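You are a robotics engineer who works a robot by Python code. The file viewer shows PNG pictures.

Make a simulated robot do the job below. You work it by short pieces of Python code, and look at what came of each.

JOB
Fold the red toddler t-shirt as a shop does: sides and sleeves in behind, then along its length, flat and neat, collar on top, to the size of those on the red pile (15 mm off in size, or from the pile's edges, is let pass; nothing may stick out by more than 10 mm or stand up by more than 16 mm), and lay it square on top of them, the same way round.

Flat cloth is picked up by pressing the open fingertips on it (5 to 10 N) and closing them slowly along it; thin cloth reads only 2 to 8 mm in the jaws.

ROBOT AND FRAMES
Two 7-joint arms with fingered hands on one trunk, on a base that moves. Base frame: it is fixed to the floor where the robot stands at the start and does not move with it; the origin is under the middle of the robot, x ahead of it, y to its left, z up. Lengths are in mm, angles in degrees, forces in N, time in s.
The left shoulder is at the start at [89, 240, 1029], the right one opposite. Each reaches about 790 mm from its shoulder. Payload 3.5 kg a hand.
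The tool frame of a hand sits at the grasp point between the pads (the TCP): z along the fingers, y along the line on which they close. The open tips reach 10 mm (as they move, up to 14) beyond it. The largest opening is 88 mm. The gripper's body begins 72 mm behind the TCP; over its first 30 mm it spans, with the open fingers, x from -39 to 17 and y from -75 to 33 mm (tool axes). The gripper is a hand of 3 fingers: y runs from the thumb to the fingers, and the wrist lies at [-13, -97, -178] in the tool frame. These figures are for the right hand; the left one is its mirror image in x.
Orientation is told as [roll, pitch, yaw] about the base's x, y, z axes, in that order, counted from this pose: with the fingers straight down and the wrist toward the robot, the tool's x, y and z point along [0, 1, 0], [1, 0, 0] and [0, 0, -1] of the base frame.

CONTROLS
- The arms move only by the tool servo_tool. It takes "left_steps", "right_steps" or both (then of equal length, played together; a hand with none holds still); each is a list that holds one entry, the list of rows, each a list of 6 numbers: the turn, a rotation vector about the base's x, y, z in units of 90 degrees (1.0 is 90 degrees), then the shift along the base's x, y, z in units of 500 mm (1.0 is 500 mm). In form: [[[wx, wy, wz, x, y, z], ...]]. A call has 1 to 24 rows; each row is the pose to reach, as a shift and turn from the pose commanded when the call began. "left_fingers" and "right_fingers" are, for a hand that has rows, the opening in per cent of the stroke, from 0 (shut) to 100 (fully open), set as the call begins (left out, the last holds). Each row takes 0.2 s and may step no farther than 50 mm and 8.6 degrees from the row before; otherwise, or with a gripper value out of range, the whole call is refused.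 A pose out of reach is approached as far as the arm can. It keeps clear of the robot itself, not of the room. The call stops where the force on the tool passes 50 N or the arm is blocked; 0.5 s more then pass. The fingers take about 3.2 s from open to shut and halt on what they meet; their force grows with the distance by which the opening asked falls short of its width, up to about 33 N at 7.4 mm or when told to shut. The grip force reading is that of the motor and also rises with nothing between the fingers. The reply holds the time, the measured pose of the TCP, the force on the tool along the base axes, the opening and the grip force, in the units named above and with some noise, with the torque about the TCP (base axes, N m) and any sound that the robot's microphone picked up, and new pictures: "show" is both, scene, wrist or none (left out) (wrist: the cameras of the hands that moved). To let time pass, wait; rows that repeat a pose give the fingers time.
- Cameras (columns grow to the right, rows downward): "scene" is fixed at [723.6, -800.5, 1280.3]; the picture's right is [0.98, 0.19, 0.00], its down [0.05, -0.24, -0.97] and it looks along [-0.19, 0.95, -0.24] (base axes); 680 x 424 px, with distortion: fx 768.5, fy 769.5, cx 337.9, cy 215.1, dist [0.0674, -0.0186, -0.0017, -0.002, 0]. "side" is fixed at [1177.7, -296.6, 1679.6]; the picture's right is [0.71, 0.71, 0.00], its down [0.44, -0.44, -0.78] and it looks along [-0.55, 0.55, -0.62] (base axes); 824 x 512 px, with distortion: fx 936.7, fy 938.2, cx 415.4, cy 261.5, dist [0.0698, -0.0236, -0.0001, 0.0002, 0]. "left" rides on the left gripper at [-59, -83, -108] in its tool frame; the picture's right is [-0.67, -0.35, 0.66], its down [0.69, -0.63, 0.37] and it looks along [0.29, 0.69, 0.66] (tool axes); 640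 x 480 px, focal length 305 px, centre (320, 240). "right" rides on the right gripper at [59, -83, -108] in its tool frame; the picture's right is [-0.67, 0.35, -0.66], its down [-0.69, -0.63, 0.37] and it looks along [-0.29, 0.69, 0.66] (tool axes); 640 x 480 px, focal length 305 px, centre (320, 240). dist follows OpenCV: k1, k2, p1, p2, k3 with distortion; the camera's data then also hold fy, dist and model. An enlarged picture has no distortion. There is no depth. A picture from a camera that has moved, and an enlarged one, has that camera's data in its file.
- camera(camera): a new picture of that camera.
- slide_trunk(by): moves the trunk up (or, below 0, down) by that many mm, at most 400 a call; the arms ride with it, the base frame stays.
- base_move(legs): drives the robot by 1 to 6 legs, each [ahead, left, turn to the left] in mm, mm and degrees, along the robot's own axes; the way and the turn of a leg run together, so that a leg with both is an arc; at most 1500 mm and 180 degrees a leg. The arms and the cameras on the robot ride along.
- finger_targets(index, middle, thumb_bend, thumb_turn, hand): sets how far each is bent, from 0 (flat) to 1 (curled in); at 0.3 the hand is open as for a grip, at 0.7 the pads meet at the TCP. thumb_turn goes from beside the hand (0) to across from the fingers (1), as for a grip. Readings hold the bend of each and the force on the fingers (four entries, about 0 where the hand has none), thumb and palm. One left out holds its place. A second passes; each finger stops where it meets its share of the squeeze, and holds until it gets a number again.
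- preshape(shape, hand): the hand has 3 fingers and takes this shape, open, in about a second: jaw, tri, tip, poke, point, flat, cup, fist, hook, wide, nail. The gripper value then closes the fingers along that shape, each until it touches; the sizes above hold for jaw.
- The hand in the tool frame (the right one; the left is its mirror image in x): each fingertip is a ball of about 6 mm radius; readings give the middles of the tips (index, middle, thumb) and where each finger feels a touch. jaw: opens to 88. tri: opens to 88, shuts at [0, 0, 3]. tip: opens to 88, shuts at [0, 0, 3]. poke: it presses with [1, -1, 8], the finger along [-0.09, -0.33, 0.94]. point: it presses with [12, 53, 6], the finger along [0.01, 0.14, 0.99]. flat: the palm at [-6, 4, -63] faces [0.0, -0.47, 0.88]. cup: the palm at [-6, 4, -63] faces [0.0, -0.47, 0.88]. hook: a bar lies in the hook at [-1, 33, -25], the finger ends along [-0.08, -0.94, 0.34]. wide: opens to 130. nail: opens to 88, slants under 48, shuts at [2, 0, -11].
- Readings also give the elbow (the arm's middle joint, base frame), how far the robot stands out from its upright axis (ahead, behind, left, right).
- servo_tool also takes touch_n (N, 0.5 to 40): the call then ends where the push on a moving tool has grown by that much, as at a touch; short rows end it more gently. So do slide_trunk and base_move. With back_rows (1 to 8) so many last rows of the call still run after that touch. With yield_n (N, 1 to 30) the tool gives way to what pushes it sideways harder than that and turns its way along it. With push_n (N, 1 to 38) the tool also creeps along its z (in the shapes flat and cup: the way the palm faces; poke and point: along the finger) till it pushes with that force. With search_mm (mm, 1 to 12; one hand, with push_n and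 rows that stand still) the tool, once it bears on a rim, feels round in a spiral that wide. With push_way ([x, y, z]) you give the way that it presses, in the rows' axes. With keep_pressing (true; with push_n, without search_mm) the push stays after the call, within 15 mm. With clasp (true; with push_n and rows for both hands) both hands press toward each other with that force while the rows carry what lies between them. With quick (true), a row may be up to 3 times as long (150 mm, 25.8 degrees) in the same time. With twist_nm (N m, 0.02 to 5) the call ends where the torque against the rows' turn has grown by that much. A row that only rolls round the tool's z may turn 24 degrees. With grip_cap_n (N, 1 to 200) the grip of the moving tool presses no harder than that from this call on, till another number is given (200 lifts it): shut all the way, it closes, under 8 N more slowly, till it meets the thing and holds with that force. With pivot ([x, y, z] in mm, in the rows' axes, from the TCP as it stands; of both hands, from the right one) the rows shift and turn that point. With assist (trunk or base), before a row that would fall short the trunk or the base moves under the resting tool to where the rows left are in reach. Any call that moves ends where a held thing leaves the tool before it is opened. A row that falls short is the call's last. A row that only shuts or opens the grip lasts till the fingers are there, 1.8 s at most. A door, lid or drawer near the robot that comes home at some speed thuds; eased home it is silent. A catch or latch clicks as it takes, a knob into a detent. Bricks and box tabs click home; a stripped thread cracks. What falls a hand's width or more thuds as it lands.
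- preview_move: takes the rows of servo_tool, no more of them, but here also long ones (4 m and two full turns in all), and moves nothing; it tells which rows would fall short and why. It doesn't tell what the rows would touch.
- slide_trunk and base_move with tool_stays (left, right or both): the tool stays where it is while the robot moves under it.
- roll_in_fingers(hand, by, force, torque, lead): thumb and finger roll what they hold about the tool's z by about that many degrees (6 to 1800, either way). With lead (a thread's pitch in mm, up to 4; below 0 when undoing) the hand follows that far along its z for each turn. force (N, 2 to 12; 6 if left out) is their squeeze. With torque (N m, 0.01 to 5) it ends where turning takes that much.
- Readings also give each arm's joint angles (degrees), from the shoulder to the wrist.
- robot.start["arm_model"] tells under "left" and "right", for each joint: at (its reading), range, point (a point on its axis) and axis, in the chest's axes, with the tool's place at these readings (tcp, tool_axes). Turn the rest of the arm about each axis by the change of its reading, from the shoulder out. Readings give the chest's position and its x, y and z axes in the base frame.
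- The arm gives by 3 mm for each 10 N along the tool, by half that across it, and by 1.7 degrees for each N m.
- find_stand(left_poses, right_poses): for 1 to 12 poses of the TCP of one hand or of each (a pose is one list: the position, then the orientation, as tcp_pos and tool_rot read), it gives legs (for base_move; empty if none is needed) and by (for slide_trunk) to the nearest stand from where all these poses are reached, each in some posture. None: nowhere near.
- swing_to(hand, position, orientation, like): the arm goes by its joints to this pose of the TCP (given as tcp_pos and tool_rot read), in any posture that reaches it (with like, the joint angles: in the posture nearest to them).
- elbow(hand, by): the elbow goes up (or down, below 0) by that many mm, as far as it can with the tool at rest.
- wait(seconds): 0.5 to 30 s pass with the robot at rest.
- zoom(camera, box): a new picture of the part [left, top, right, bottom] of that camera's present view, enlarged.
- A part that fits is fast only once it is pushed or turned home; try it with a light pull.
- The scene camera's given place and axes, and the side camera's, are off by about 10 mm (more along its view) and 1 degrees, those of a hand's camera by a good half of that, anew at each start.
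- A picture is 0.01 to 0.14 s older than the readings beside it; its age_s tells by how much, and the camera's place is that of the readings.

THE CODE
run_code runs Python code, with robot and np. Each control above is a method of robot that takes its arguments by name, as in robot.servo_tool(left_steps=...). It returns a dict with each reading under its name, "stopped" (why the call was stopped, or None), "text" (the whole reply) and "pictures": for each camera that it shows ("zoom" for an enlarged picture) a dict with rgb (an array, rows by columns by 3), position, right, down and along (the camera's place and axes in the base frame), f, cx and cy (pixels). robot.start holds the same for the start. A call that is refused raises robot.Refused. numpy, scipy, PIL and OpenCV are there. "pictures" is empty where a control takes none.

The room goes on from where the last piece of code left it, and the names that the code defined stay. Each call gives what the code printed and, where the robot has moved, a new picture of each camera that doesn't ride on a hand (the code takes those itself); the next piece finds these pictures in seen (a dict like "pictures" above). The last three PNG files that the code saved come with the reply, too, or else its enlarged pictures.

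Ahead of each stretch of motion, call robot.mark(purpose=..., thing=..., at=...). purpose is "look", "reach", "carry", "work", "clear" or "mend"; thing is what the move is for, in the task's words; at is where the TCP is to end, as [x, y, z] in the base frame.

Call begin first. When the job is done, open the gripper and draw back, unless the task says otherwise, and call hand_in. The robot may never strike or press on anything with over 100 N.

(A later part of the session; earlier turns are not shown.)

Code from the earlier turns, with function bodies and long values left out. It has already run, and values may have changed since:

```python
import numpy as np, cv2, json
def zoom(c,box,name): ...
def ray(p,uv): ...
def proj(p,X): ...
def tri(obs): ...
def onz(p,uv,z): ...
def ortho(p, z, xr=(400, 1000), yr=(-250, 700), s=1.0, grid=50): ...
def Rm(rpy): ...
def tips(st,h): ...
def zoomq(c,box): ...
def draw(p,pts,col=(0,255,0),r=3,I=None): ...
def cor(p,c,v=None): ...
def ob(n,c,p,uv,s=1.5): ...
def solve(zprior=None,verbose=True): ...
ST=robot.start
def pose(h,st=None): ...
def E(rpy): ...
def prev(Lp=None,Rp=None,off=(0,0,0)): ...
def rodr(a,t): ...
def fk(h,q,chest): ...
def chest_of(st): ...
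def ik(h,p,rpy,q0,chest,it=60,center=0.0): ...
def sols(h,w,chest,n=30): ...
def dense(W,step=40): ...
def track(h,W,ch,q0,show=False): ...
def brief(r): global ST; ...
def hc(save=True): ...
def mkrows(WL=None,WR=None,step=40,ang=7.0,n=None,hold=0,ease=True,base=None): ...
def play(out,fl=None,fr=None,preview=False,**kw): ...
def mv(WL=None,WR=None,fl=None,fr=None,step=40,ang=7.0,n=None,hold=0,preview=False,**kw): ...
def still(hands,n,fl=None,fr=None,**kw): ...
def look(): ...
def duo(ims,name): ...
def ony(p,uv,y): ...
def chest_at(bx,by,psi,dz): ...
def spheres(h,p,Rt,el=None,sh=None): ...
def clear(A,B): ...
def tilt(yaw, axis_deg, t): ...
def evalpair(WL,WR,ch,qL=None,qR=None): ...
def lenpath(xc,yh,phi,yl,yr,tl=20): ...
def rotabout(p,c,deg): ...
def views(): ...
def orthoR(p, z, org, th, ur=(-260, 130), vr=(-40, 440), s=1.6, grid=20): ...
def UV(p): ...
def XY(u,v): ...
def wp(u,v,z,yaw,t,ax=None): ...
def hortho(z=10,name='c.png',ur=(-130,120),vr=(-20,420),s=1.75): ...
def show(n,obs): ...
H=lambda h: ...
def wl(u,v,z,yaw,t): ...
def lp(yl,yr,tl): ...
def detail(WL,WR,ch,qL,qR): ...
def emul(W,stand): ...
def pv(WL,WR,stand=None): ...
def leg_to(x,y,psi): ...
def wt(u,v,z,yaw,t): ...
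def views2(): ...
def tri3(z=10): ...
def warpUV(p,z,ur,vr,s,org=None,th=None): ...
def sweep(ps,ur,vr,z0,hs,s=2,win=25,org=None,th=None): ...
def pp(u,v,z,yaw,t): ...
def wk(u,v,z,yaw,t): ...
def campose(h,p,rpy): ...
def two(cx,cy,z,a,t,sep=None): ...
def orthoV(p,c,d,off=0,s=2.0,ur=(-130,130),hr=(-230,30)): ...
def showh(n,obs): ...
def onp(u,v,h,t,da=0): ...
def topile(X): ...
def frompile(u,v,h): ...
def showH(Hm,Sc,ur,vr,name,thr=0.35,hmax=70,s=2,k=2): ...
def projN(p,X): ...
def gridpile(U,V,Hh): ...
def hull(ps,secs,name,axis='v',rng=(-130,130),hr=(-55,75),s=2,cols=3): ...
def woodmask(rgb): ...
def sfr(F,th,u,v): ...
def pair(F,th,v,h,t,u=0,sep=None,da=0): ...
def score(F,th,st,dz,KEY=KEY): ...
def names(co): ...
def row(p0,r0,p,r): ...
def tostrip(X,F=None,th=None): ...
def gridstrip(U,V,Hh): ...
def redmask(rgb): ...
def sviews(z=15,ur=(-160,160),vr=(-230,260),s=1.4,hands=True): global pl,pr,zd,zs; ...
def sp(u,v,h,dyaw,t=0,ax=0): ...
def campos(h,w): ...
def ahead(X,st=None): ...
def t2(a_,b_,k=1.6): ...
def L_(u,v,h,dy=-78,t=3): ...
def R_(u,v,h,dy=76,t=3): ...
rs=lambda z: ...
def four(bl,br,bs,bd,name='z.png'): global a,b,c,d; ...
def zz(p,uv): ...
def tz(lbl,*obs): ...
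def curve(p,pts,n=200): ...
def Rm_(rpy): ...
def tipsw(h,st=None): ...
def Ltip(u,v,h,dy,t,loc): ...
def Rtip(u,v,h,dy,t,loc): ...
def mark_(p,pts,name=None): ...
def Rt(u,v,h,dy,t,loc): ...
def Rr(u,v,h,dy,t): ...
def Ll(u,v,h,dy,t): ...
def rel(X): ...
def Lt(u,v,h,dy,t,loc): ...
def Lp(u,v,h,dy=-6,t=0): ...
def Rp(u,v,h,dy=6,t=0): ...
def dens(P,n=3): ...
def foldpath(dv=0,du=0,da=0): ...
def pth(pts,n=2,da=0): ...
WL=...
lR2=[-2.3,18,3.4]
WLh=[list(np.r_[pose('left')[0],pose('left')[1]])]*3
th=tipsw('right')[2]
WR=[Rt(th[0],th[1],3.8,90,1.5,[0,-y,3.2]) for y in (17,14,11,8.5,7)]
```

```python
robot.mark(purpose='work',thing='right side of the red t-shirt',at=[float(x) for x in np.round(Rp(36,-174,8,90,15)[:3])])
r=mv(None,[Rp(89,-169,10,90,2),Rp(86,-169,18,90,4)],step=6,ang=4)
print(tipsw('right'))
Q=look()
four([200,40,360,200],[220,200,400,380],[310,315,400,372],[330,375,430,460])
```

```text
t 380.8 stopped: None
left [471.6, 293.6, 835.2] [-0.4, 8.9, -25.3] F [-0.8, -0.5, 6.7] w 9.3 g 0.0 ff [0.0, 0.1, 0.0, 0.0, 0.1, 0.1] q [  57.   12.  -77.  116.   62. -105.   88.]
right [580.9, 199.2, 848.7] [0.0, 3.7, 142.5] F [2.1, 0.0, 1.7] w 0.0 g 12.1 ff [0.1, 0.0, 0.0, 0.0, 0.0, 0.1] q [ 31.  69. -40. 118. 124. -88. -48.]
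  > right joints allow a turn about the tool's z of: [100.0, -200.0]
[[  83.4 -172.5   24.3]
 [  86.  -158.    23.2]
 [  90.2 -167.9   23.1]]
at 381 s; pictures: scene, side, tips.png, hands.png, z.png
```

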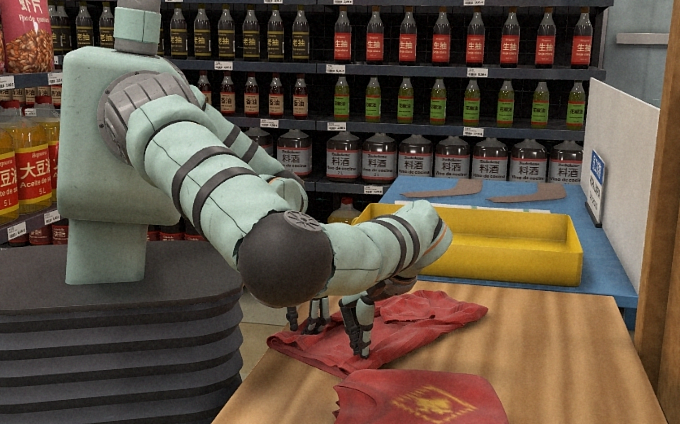

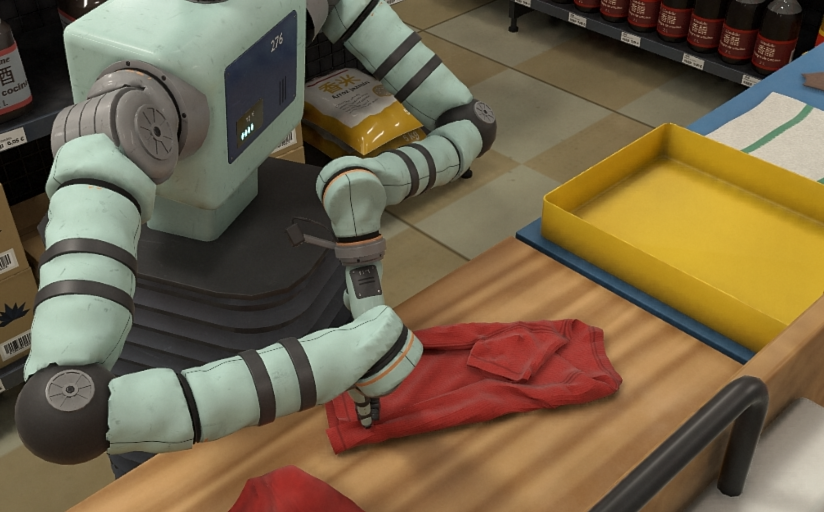

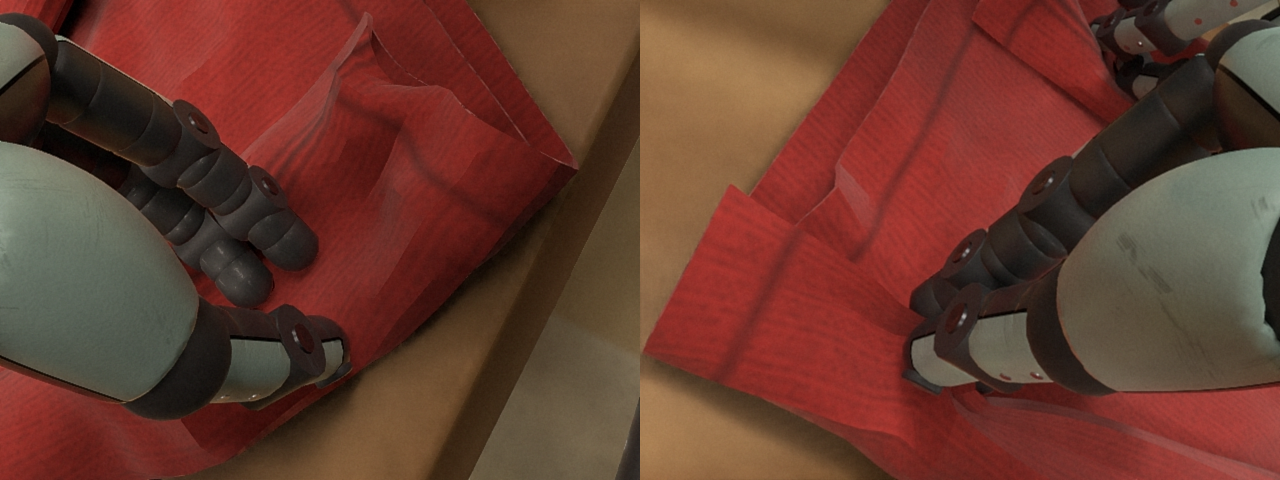

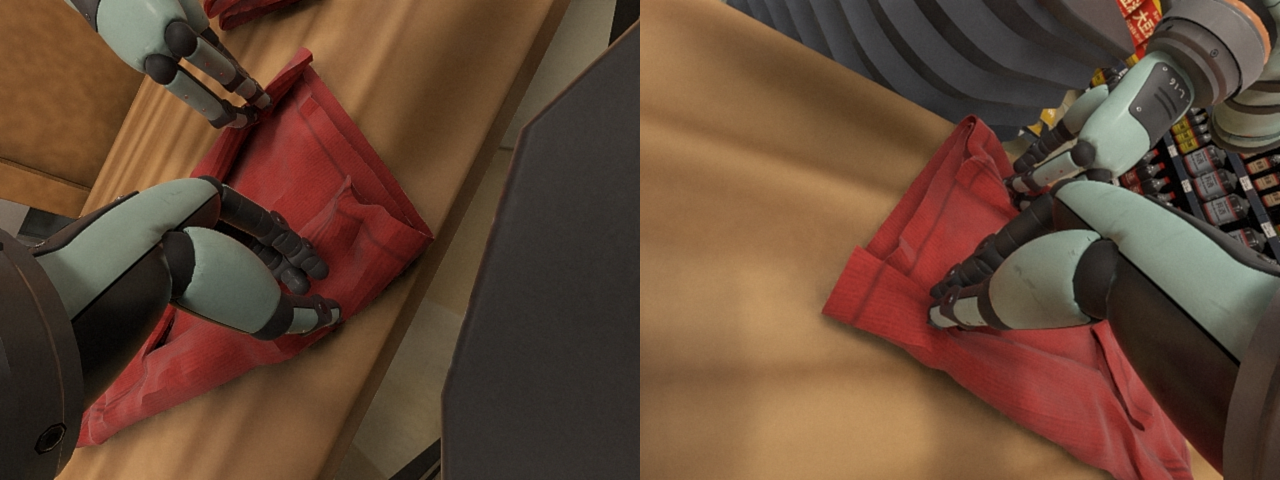

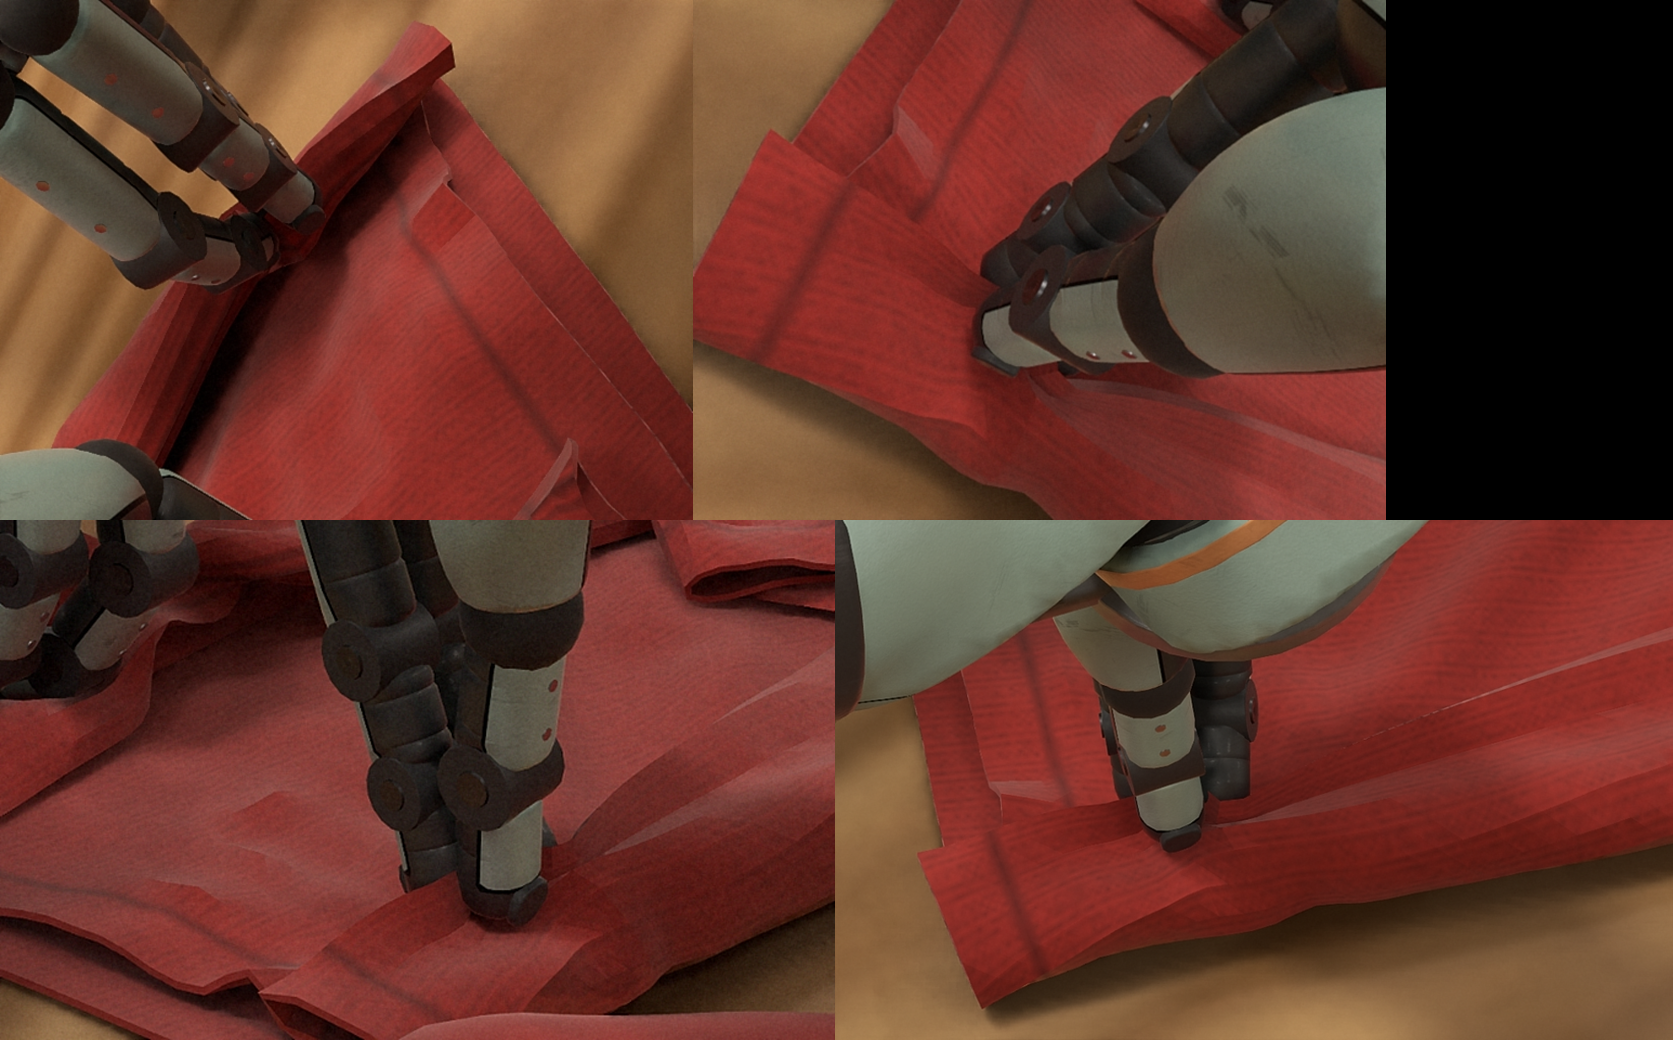

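```python
WL=[Lp(-61,-158,30,-78,9),Lp(-58,-100,58,-72,7),Lp(-30,-10,64,-64,4),Lp(15,70,60,-56,2),Lp(45,118,48,-50,0)]
WR=[Rp(85,-169,26,90,4),Rp(78,-170,36,90,5),Rp(64,-171,37,90,8),Rp(50,-172,29,90,12),Rp(42,-173,18,90,15)]
pv(WL,WR); detail(WL,WR,chest_of(ST),ST['left_joint angles'],ST['right_joint angles'])
r=mv(WL,WR,fl=0,step=26,ang=6)
Q=look(); sviews(z=10,ur=(-140,160),vr=(-260,200),s=1.6)
four([240,0,640,400],[120,60,480,420],[260,265,520,380],[310,280,650,470])
```

```text
['every row is in reach']
[471. 297. 861.] [  59.   13.  -74.  119.   67. -109.   90.] 0 25 [ 313.  232. -146.] | [ 32.  69. -40. 118. 125. -89. -47.] 0 26 | 38
[509. 341. 889.] [  60.   19.  -67.  120.   70. -109.   90.] 0 24 [ 322.  261. -127.] | [ 33.  69. -40. 121. 125. -90. -44.] 0 23 | 66
[586. 396. 895.] [  61.   23.  -61.  110.   66. -100.   81.] 0 34 [ 325.  280. -116.] | [ 34.  68. -41. 125. 120. -90. -37.] 0 19 | 109
[670. 432. 891.] [ 64.  19. -57.  91.  61. -91.  73.] 0 42 [ 333.  257. -103.] | [ 35.  65. -44. 128. 114. -92. -30.] 0 16 | 93
[723. 452. 879.] [ 67.  15. -56.  76.  56. -82.  69.] 0 38 [337. 230. -95.] | [ 35.  63. -46. 129. 108. -94. -26.] 0 15 | 106
t 385.2 stopped: None
left [722.1, 451.9, 876.8] [0.3, 0.0, 2.5] F [0.4, -1.0, 0.3] w 0.0 g 3.4 ff [0.0, 0.0, 0.1, 0.0, 0.0, 0.1] q [ 68.  15. -58.  77.  56. -82.  71.]
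right [543.2, 222.7, 848.3] [0.1, 14.9, 142.5] F [1.1, 0.6, 1.0] w 0.0 g 12.1 ff [0.0, 0.1, 0.0, 0.0, 0.0, 0.1] q [ 37.  65. -49. 130. 108. -91. -26.]
  > left joints allow a turn about the tool's z of: [80.0, -70.0]
  > right joints allow a turn about the tool's z of: [50.0, -220.0]
at 388 s; pictures: scene, side, hands.png, o.png, z.png
```

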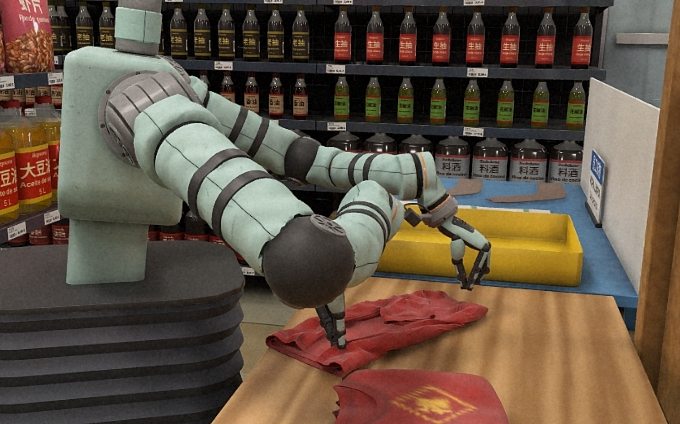

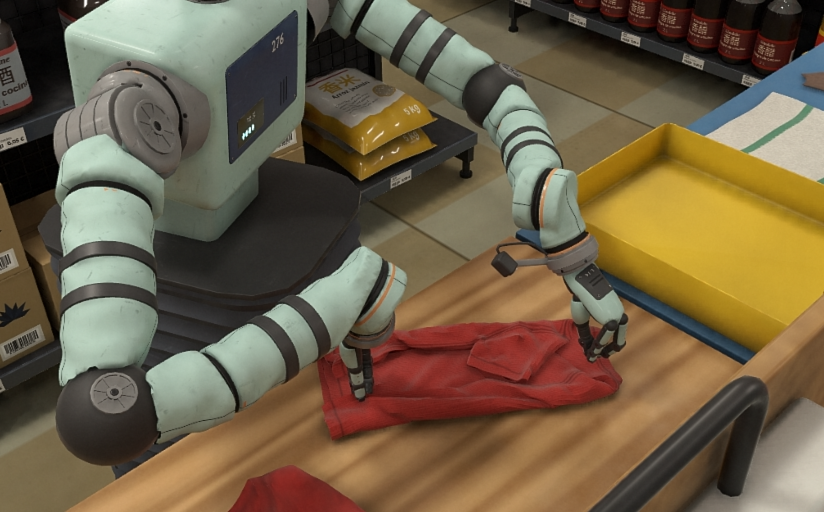

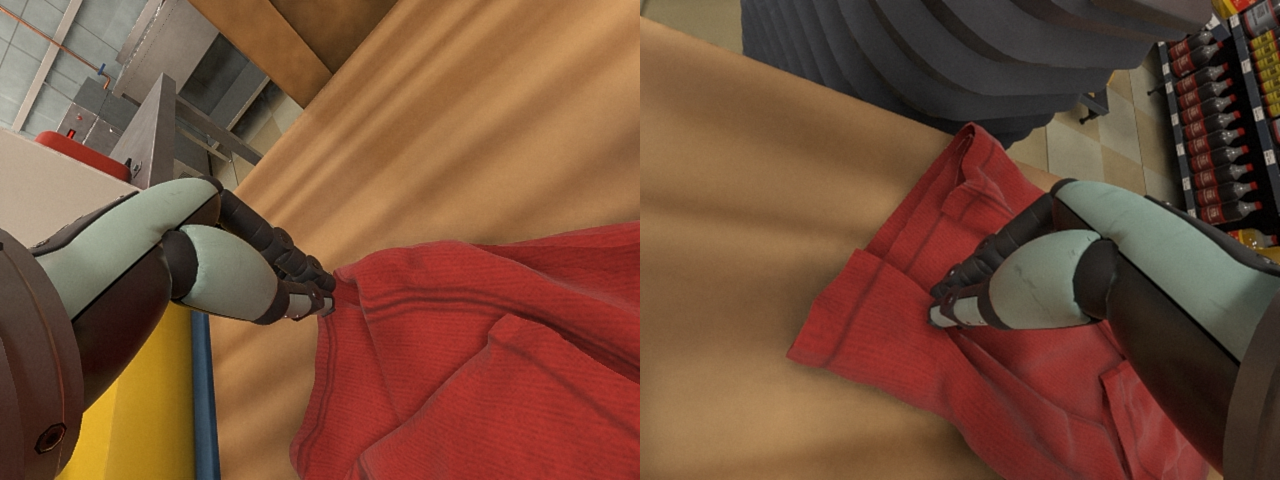

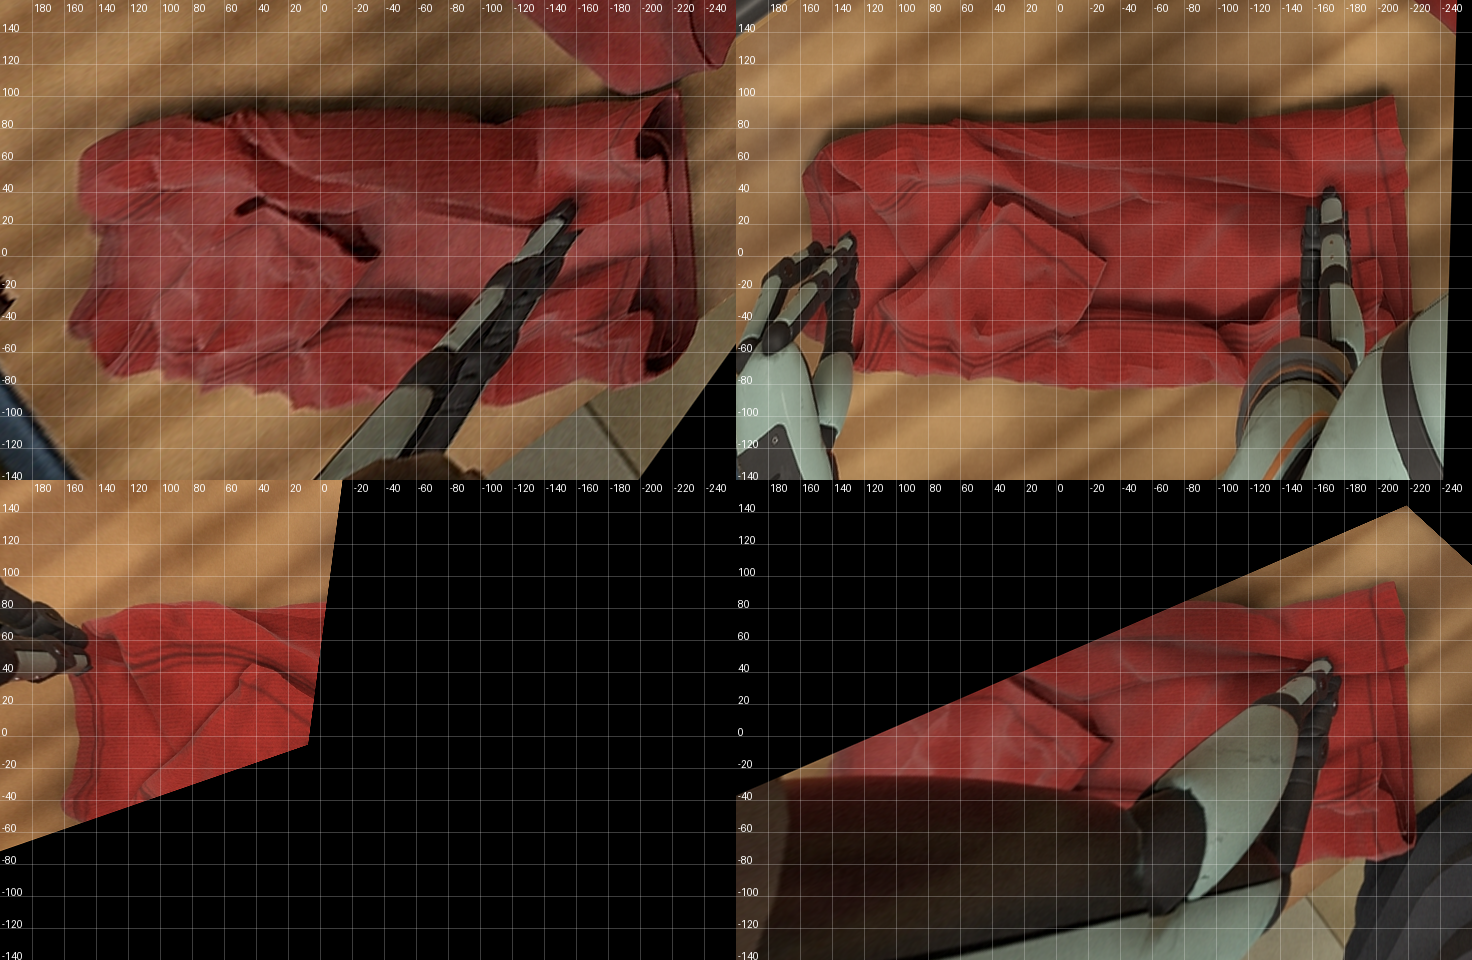

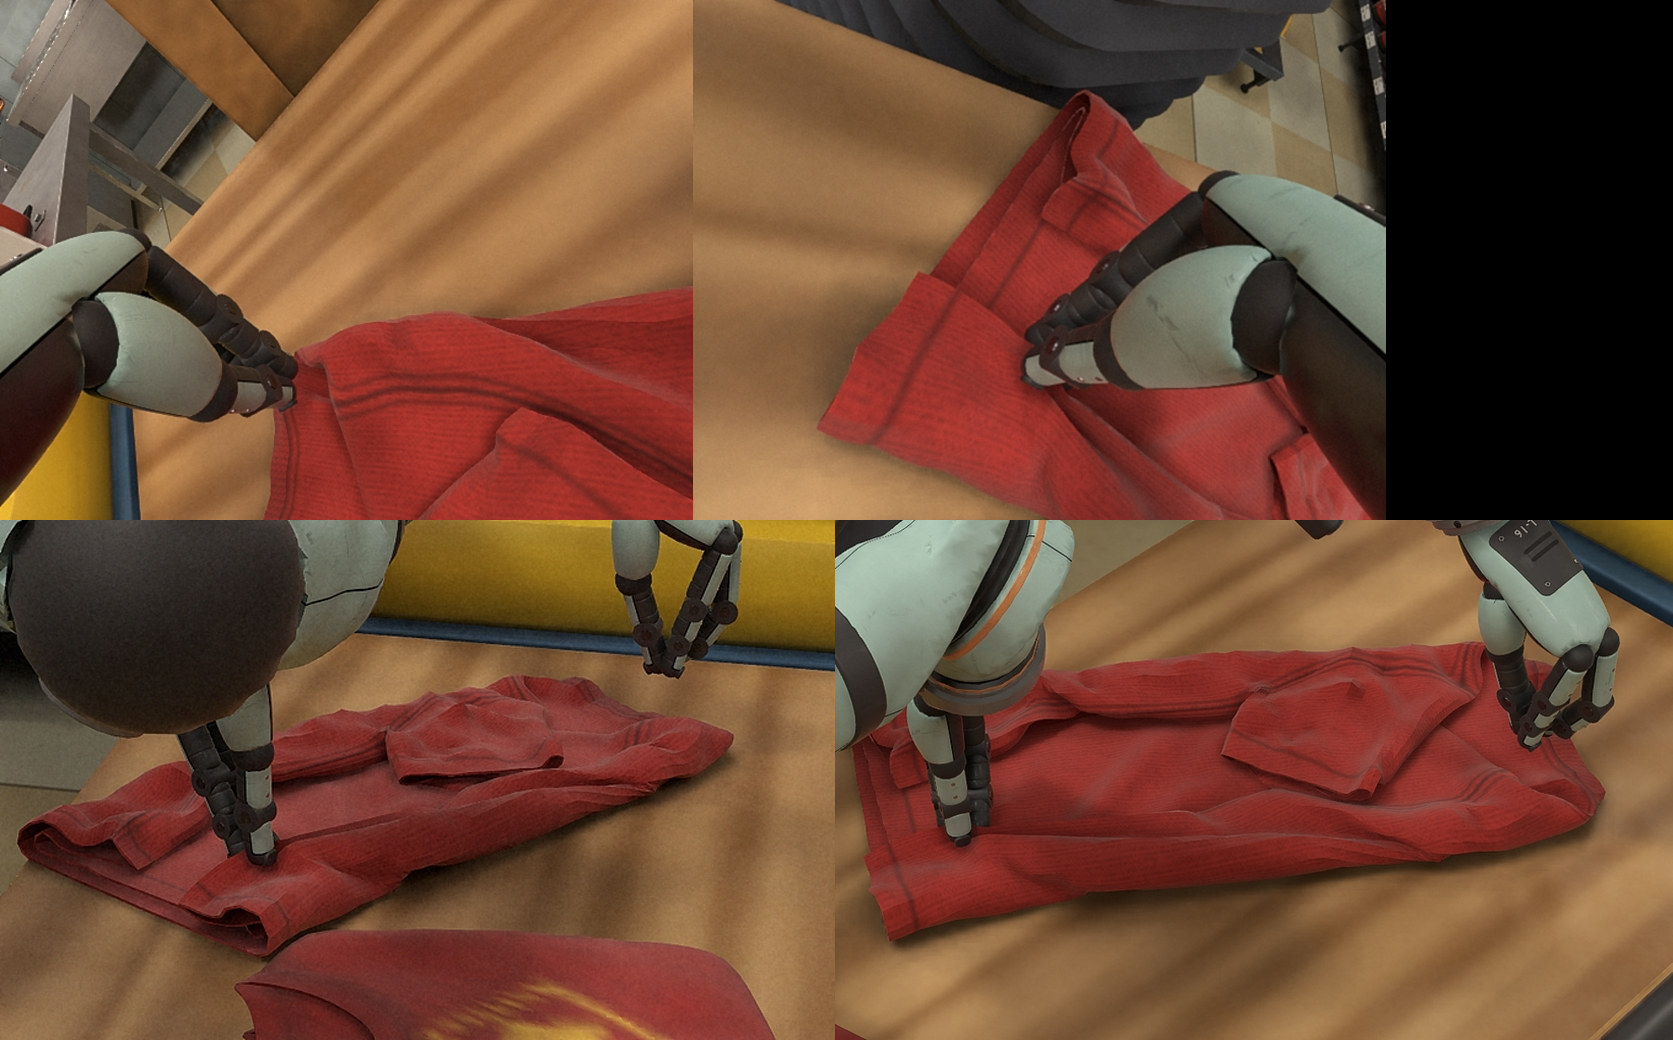

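```python
r=mv(None,[Rp(38,-172,11,90,16),Rp(36,-171,7,90,16)],step=6,ang=4)
robot.mark(purpose='clear',thing='right side of the red t-shirt',at=[float(x) for x in np.round(Rp(40,-150,45,80,6)[:3])])
r=mv(None,[Rp(31,-171,8,90,12),Rp(26,-171,10,90,8),Rp(24,-171,12,89,6)],fr=22,step=4,ang=4)
r=mv(None,[Rp(24,-170,28,87,6),Rp(45,-130,48,78,5),Rp(66,-60,52,70,3)],step=24,ang=6)
Q=look(); sviews(z=10,ur=(-140,160),vr=(-260,200),s=1.6)
four([240,160,640,480],[0,0,520,480],[260,265,520,380],[310,280,650,470])
```

```text
t 390.6 stopped: None
left [722.2, 452.0, 876.7] [0.3, 0.0, 2.5] F [0.5, -1.0, 0.2] w 0.0 g 2.5 ff [0.0, 0.0, 0.0, 0.0, 0.0, 0.1] q [ 68.  15. -58.  77.  56. -82.  71.]
right [539.3, 228.7, 837.7] [0.1, 16.1, 142.6] F [0.8, 1.7, 1.4] w 0.0 g 12.0 ff [0.0, 0.0, 0.0, 0.0, 0.0, 0.0] q [ 37.  63. -50. 130. 104. -92. -24.]
  > right joints allow a turn about the tool's z of: [50.0, -220.0]
t 391.9 stopped: None
left [722.2, 452.1, 876.7] [0.3, 0.1, 2.5] F [0.5, -0.9, 0.3] w 0.0 g 3.3 ff [0.1, 0.0, 0.0, 0.1, 0.0, 0.0] q [ 68.  15. -58.  77.  56. -82.  71.]
right [530.7, 235.1, 842.6] [-0.4, 6.2, 141.7] F [-0.3, 0.4, 2.2] w 19.5 g 0.1 ff [0.0, 0.0, 0.1, 0.0, 0.0, 0.0] q [ 33.  64. -46. 127. 112. -85. -34.]
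  > right joints allow a turn about the tool's z of: [60.0, -210.0]
t 393.8 stopped: None
left [722.1, 452.2, 876.8] [0.3, 0.0, 2.5] F [0.0, -1.2, 0.6] w 0.0 g 3.1 ff [0.0, 0.0, 0.0, 0.1, 0.1, 0.1] q [ 68.  15. -58.  77.  56. -82.  71.]
right [630.8, 297.7, 882.5] [0.4, 2.8, 122.4] F [1.2, -0.9, -0.3] w 19.5 g 0.1 ff [0.0, 0.0, 0.1, 0.1, 0.1, 0.0] q [ 45.  58. -43. 109. 118. -84. -26.]
  > right joints allow a turn about the tool's z of: [120.0, -100.0]
at 394 s; pictures: scene, side, hands.png, o.png, z.png
```

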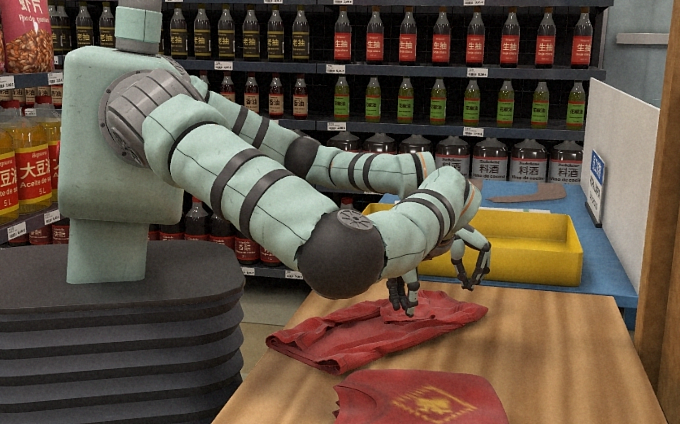

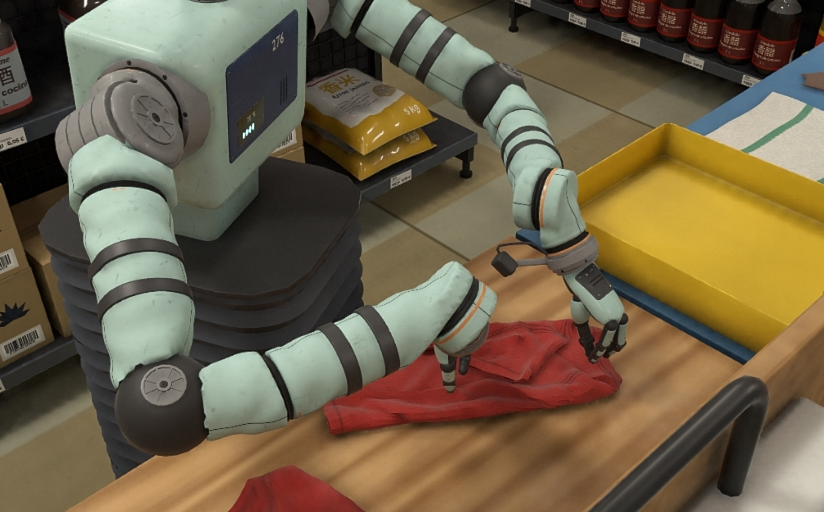

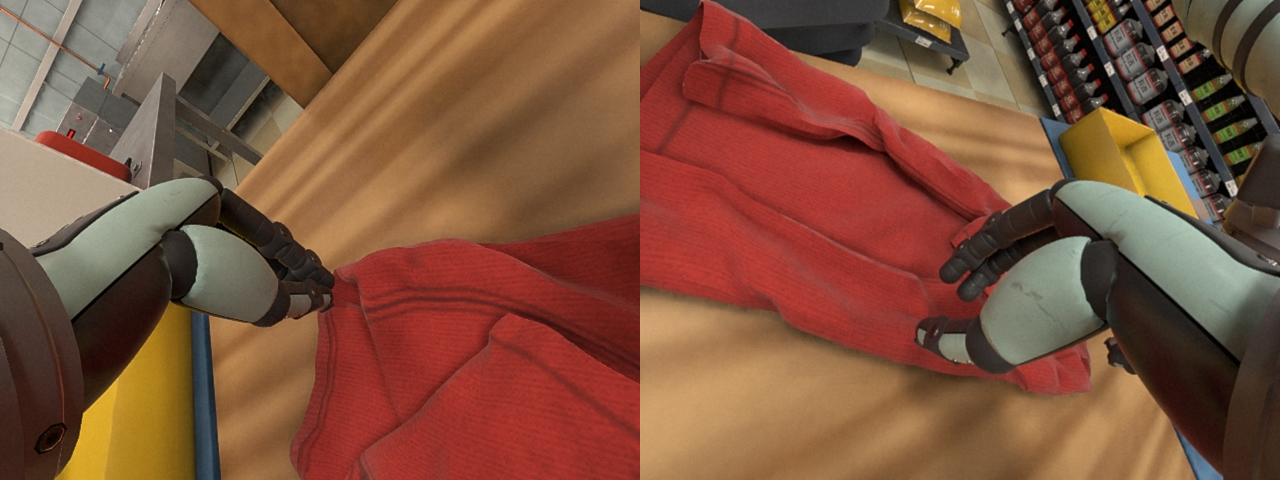

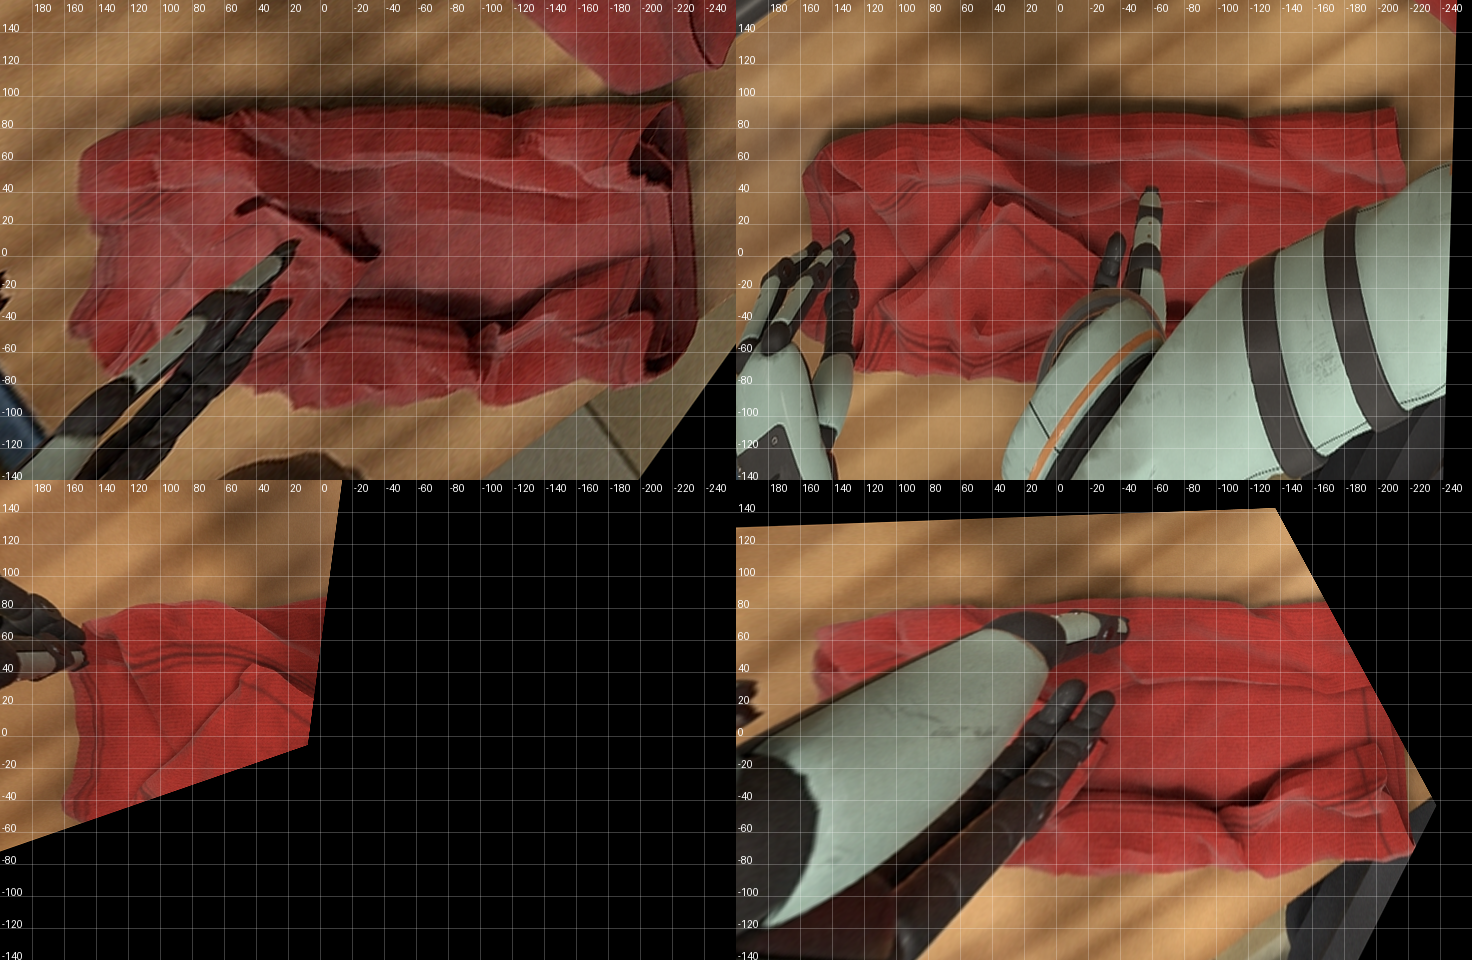

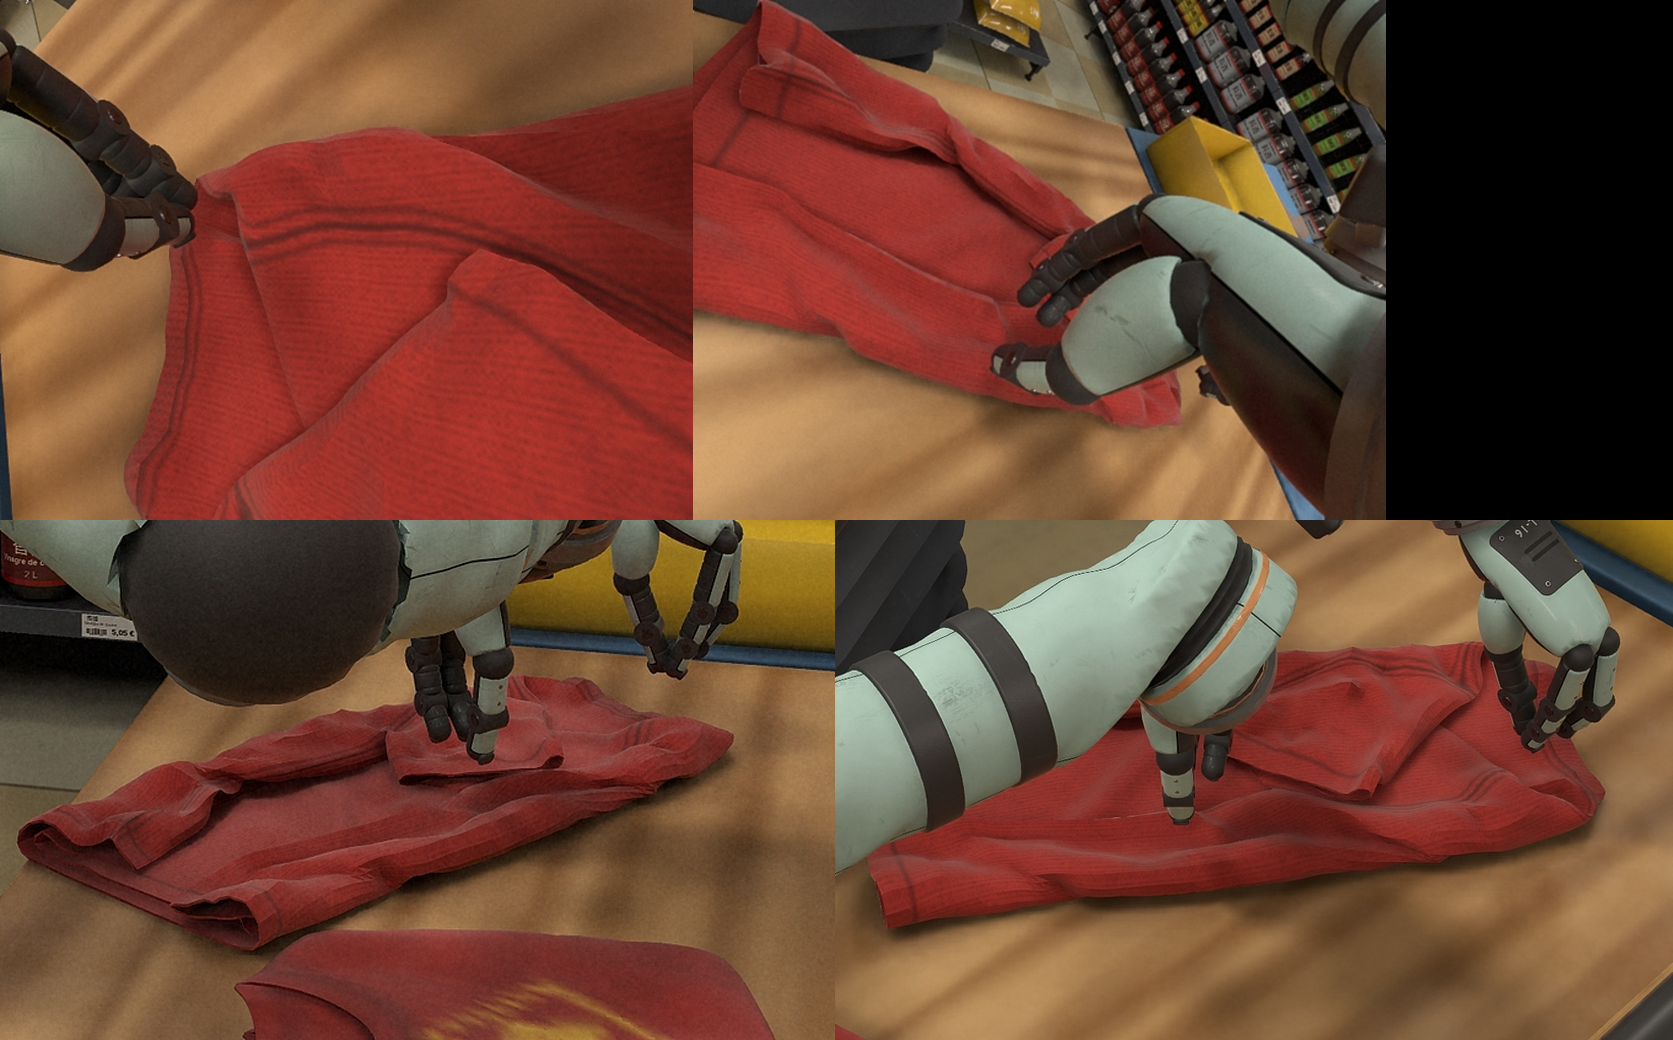

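```python
WL=[Lp(52,120,40,-56,0),Lp(59,121,26,-62,0),Lp(61,121,12,-66,0),Lp(61,121,4,-66,0),Lp(61,121,-0.5,-66,0)]
WR=[Rp(67,-20,50,70,2),Rp(67,20,42,70,1),Rp(66,38,26,70,0),Rp(66,38,12,70,0),Rp(66,37,4,70,0)]
pv(WL,WR); detail(WL,WR,chest_of(ST),ST['left_joint angles'],ST['right_joint angles'])
```

```text
['every row is in reach']
[729. 449. 871.] [ 68.  15. -58.  73.  58. -75.  61.] 0 38 [339. 230. -90.] | [ 50.  52. -44.  99. 118. -86. -28.] 0 45 | 16
[736. 446. 857.] [ 68.  14. -59.  68.  60. -68.  50.] 0 37 [339. 224. -91.] | [ 53.  45. -45.  88. 119. -87. -32.] 0 45 | 9
[737. 444. 843.] [ 68.  13. -59.  65.  61. -64.  43.] 0 36 [338. 222. -94.] | [ 54.  41. -45.  81. 118. -87. -36.] 0 46 | 15
[737. 444. 835.] [ 67.  13. -60.  64.  60. -62.  42.] 0 36 [336. 220. -97.] | [ 53.  40. -45.  80. 117. -86. -38.] 0 47 | 17
[737. 444. 830.] [ 67.  13. -60.  63.  60. -62.  42.] 0 36 [335. 219. -99.] | [ 52.  40. -45.  79. 116. -86. -39.] 0 48 | 19
at 394 s; pictures: scene, side
```

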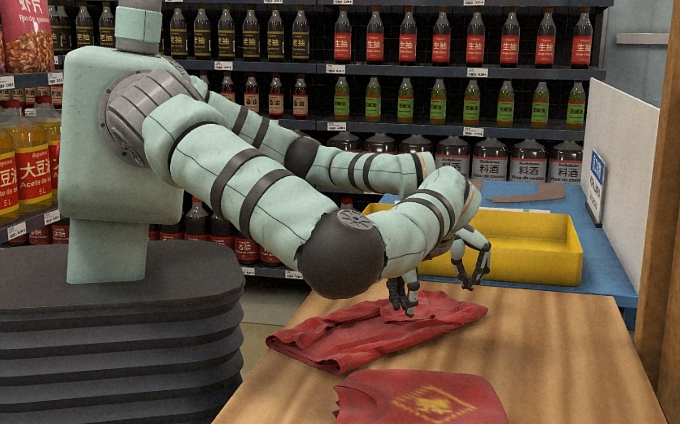

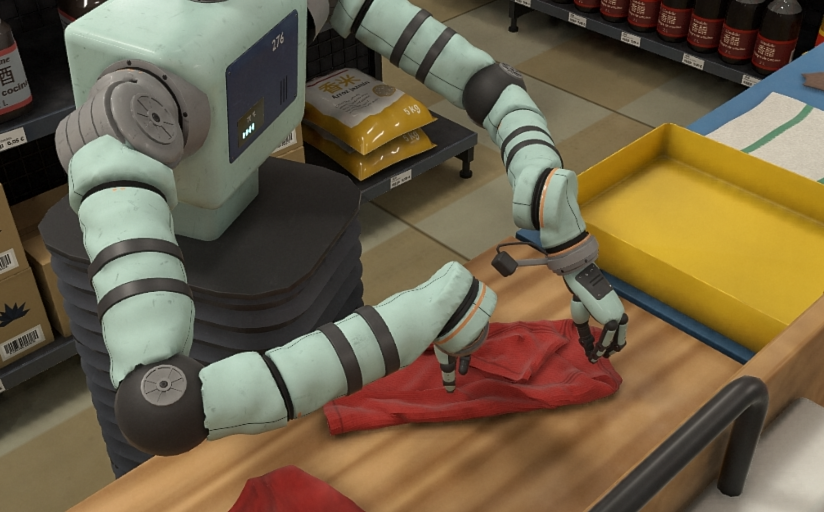

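```python
WL=[Lp(52,120,42,-62,0),Lp(59,121,28,-73,0),Lp(61,121,13,-80,0),Lp(61,121,4,-80,0),Lp(61,121,-0.5,-80,0)]
WR=[Rp(67,-35,50,70,2),Rp(67,5,42,70,1),Rp(66,30,26,70,0),Rp(66,32,12,70,0),Rp(66,31,4,70,0)]
ev=evalpair(dens(WL,3),dens(WR,3),chest_of(ST),ST['left_joint angles'],ST['right_joint angles']); print(ev)
if ev[0]==0 and ev[2]>=22:
    robot.mark(purpose='work',thing='right side fold of the red t-shirt',at=[float(x) for x in np.round(Rp(70,-205,4,72,0)[:3])])
    r=mv(WL,WR,fr=14,step=20,ang=6)
    print(tipsw('left'),tipsw('right'))
```

```text
(0, 36, 27)
t 395.9 stopped: None
left [737.2, 444.7, 832.9] [0.1, 0.0, -27.4] F [0.9, -1.3, 7.1] w 0.0 g 14.1 ff [0.0, 0.1, 0.0, 0.0, 0.1, 0.0] q [ 68.  13. -58.  60.  72. -59.  18.]
right [685.9, 369.6, 835.8] [0.0, 0.4, 122.9] F [1.6, 0.7, 4.1] w 11.2 g 0.1 ff [0.1, 0.0, 0.0, 0.0, 0.1, 0.0] q [ 52.  41. -46.  82. 116. -85. -38.]
  > left joints allow a turn about the tool's z of: [30.0, -70.0]
  > right joints allow a turn about the tool's z of: [150.0, -100.0]
[[ 61.2 116.8   8.2]
 [ 59.6 130.4   8.4]
 [ 63.  123.4   9.1]] [[51.9 29.4 10.2]
 [57.4 42.5  9.6]
 [78.4 26.  12.3]]
at 396 s; pictures: scene, side
```

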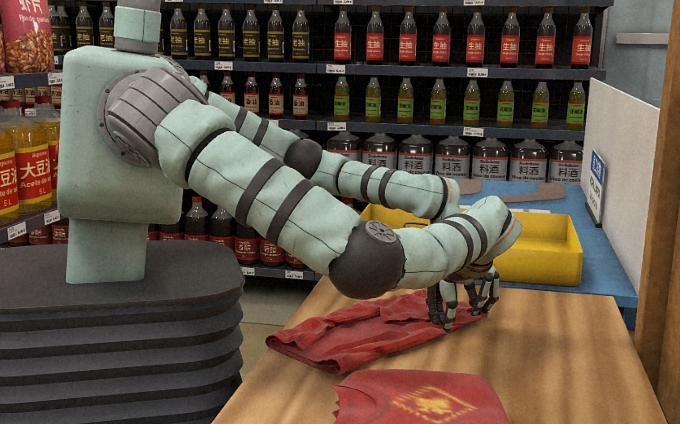

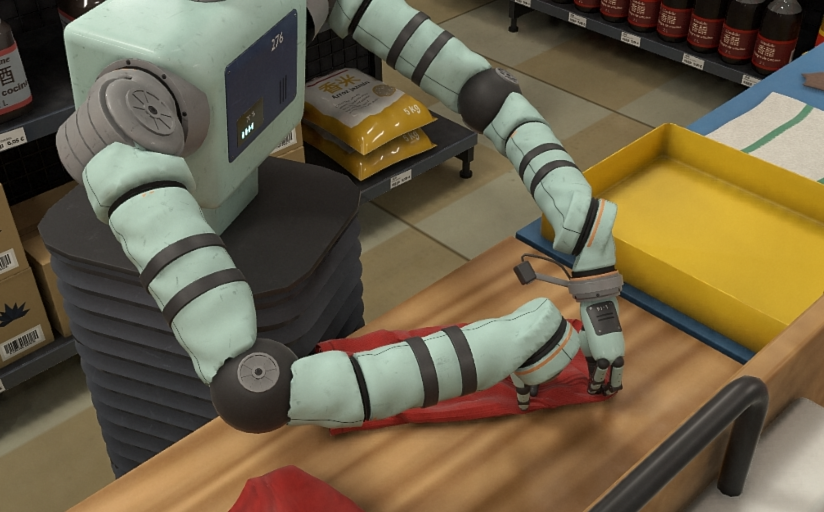

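```python
r=mv(None,[Rp(66,15,4.4,70,-3),Rp(68,-30,4.2,71,-4),Rp(69,-90,4.2,72,-4)],step=13,ang=5)
print(tipsw('right'))
Q=look(); sviews(z=10,ur=(-140,160),vr=(-260,200),s=1.6)
four([240,0,640,400],[0,0,520,480],[260,265,520,380],[310,280,650,470])
```

```text
t 398.8 stopped: None
left [737.3, 444.5, 832.8] [0.1, 0.0, -27.4] F [1.0, -1.3, 7.3] w 0.0 g 14.0 ff [0.1, 0.1, 0.1, 0.0, 0.0, 0.0] q [ 68.  13. -58.  60.  72. -59.  18.]
right [615.7, 271.3, 834.1] [-0.1, -4.2, 124.5] F [0.6, 0.5, 1.6] w 12.8 g 0.1 ff [0.0, 0.0, 0.0, 0.0, 0.1, 0.0] q [ 32.  57. -38. 106. 119. -80. -41.]
  > right joints allow a turn about the tool's z of: [170.0, -210.0]
[[ 57.  -91.6  10.5]
 [ 61.2 -77.8  11. ]
 [ 80.9 -93.9   7.6]]
at 399 s; pictures: scene, side, hands.png, o.png, z.png
```

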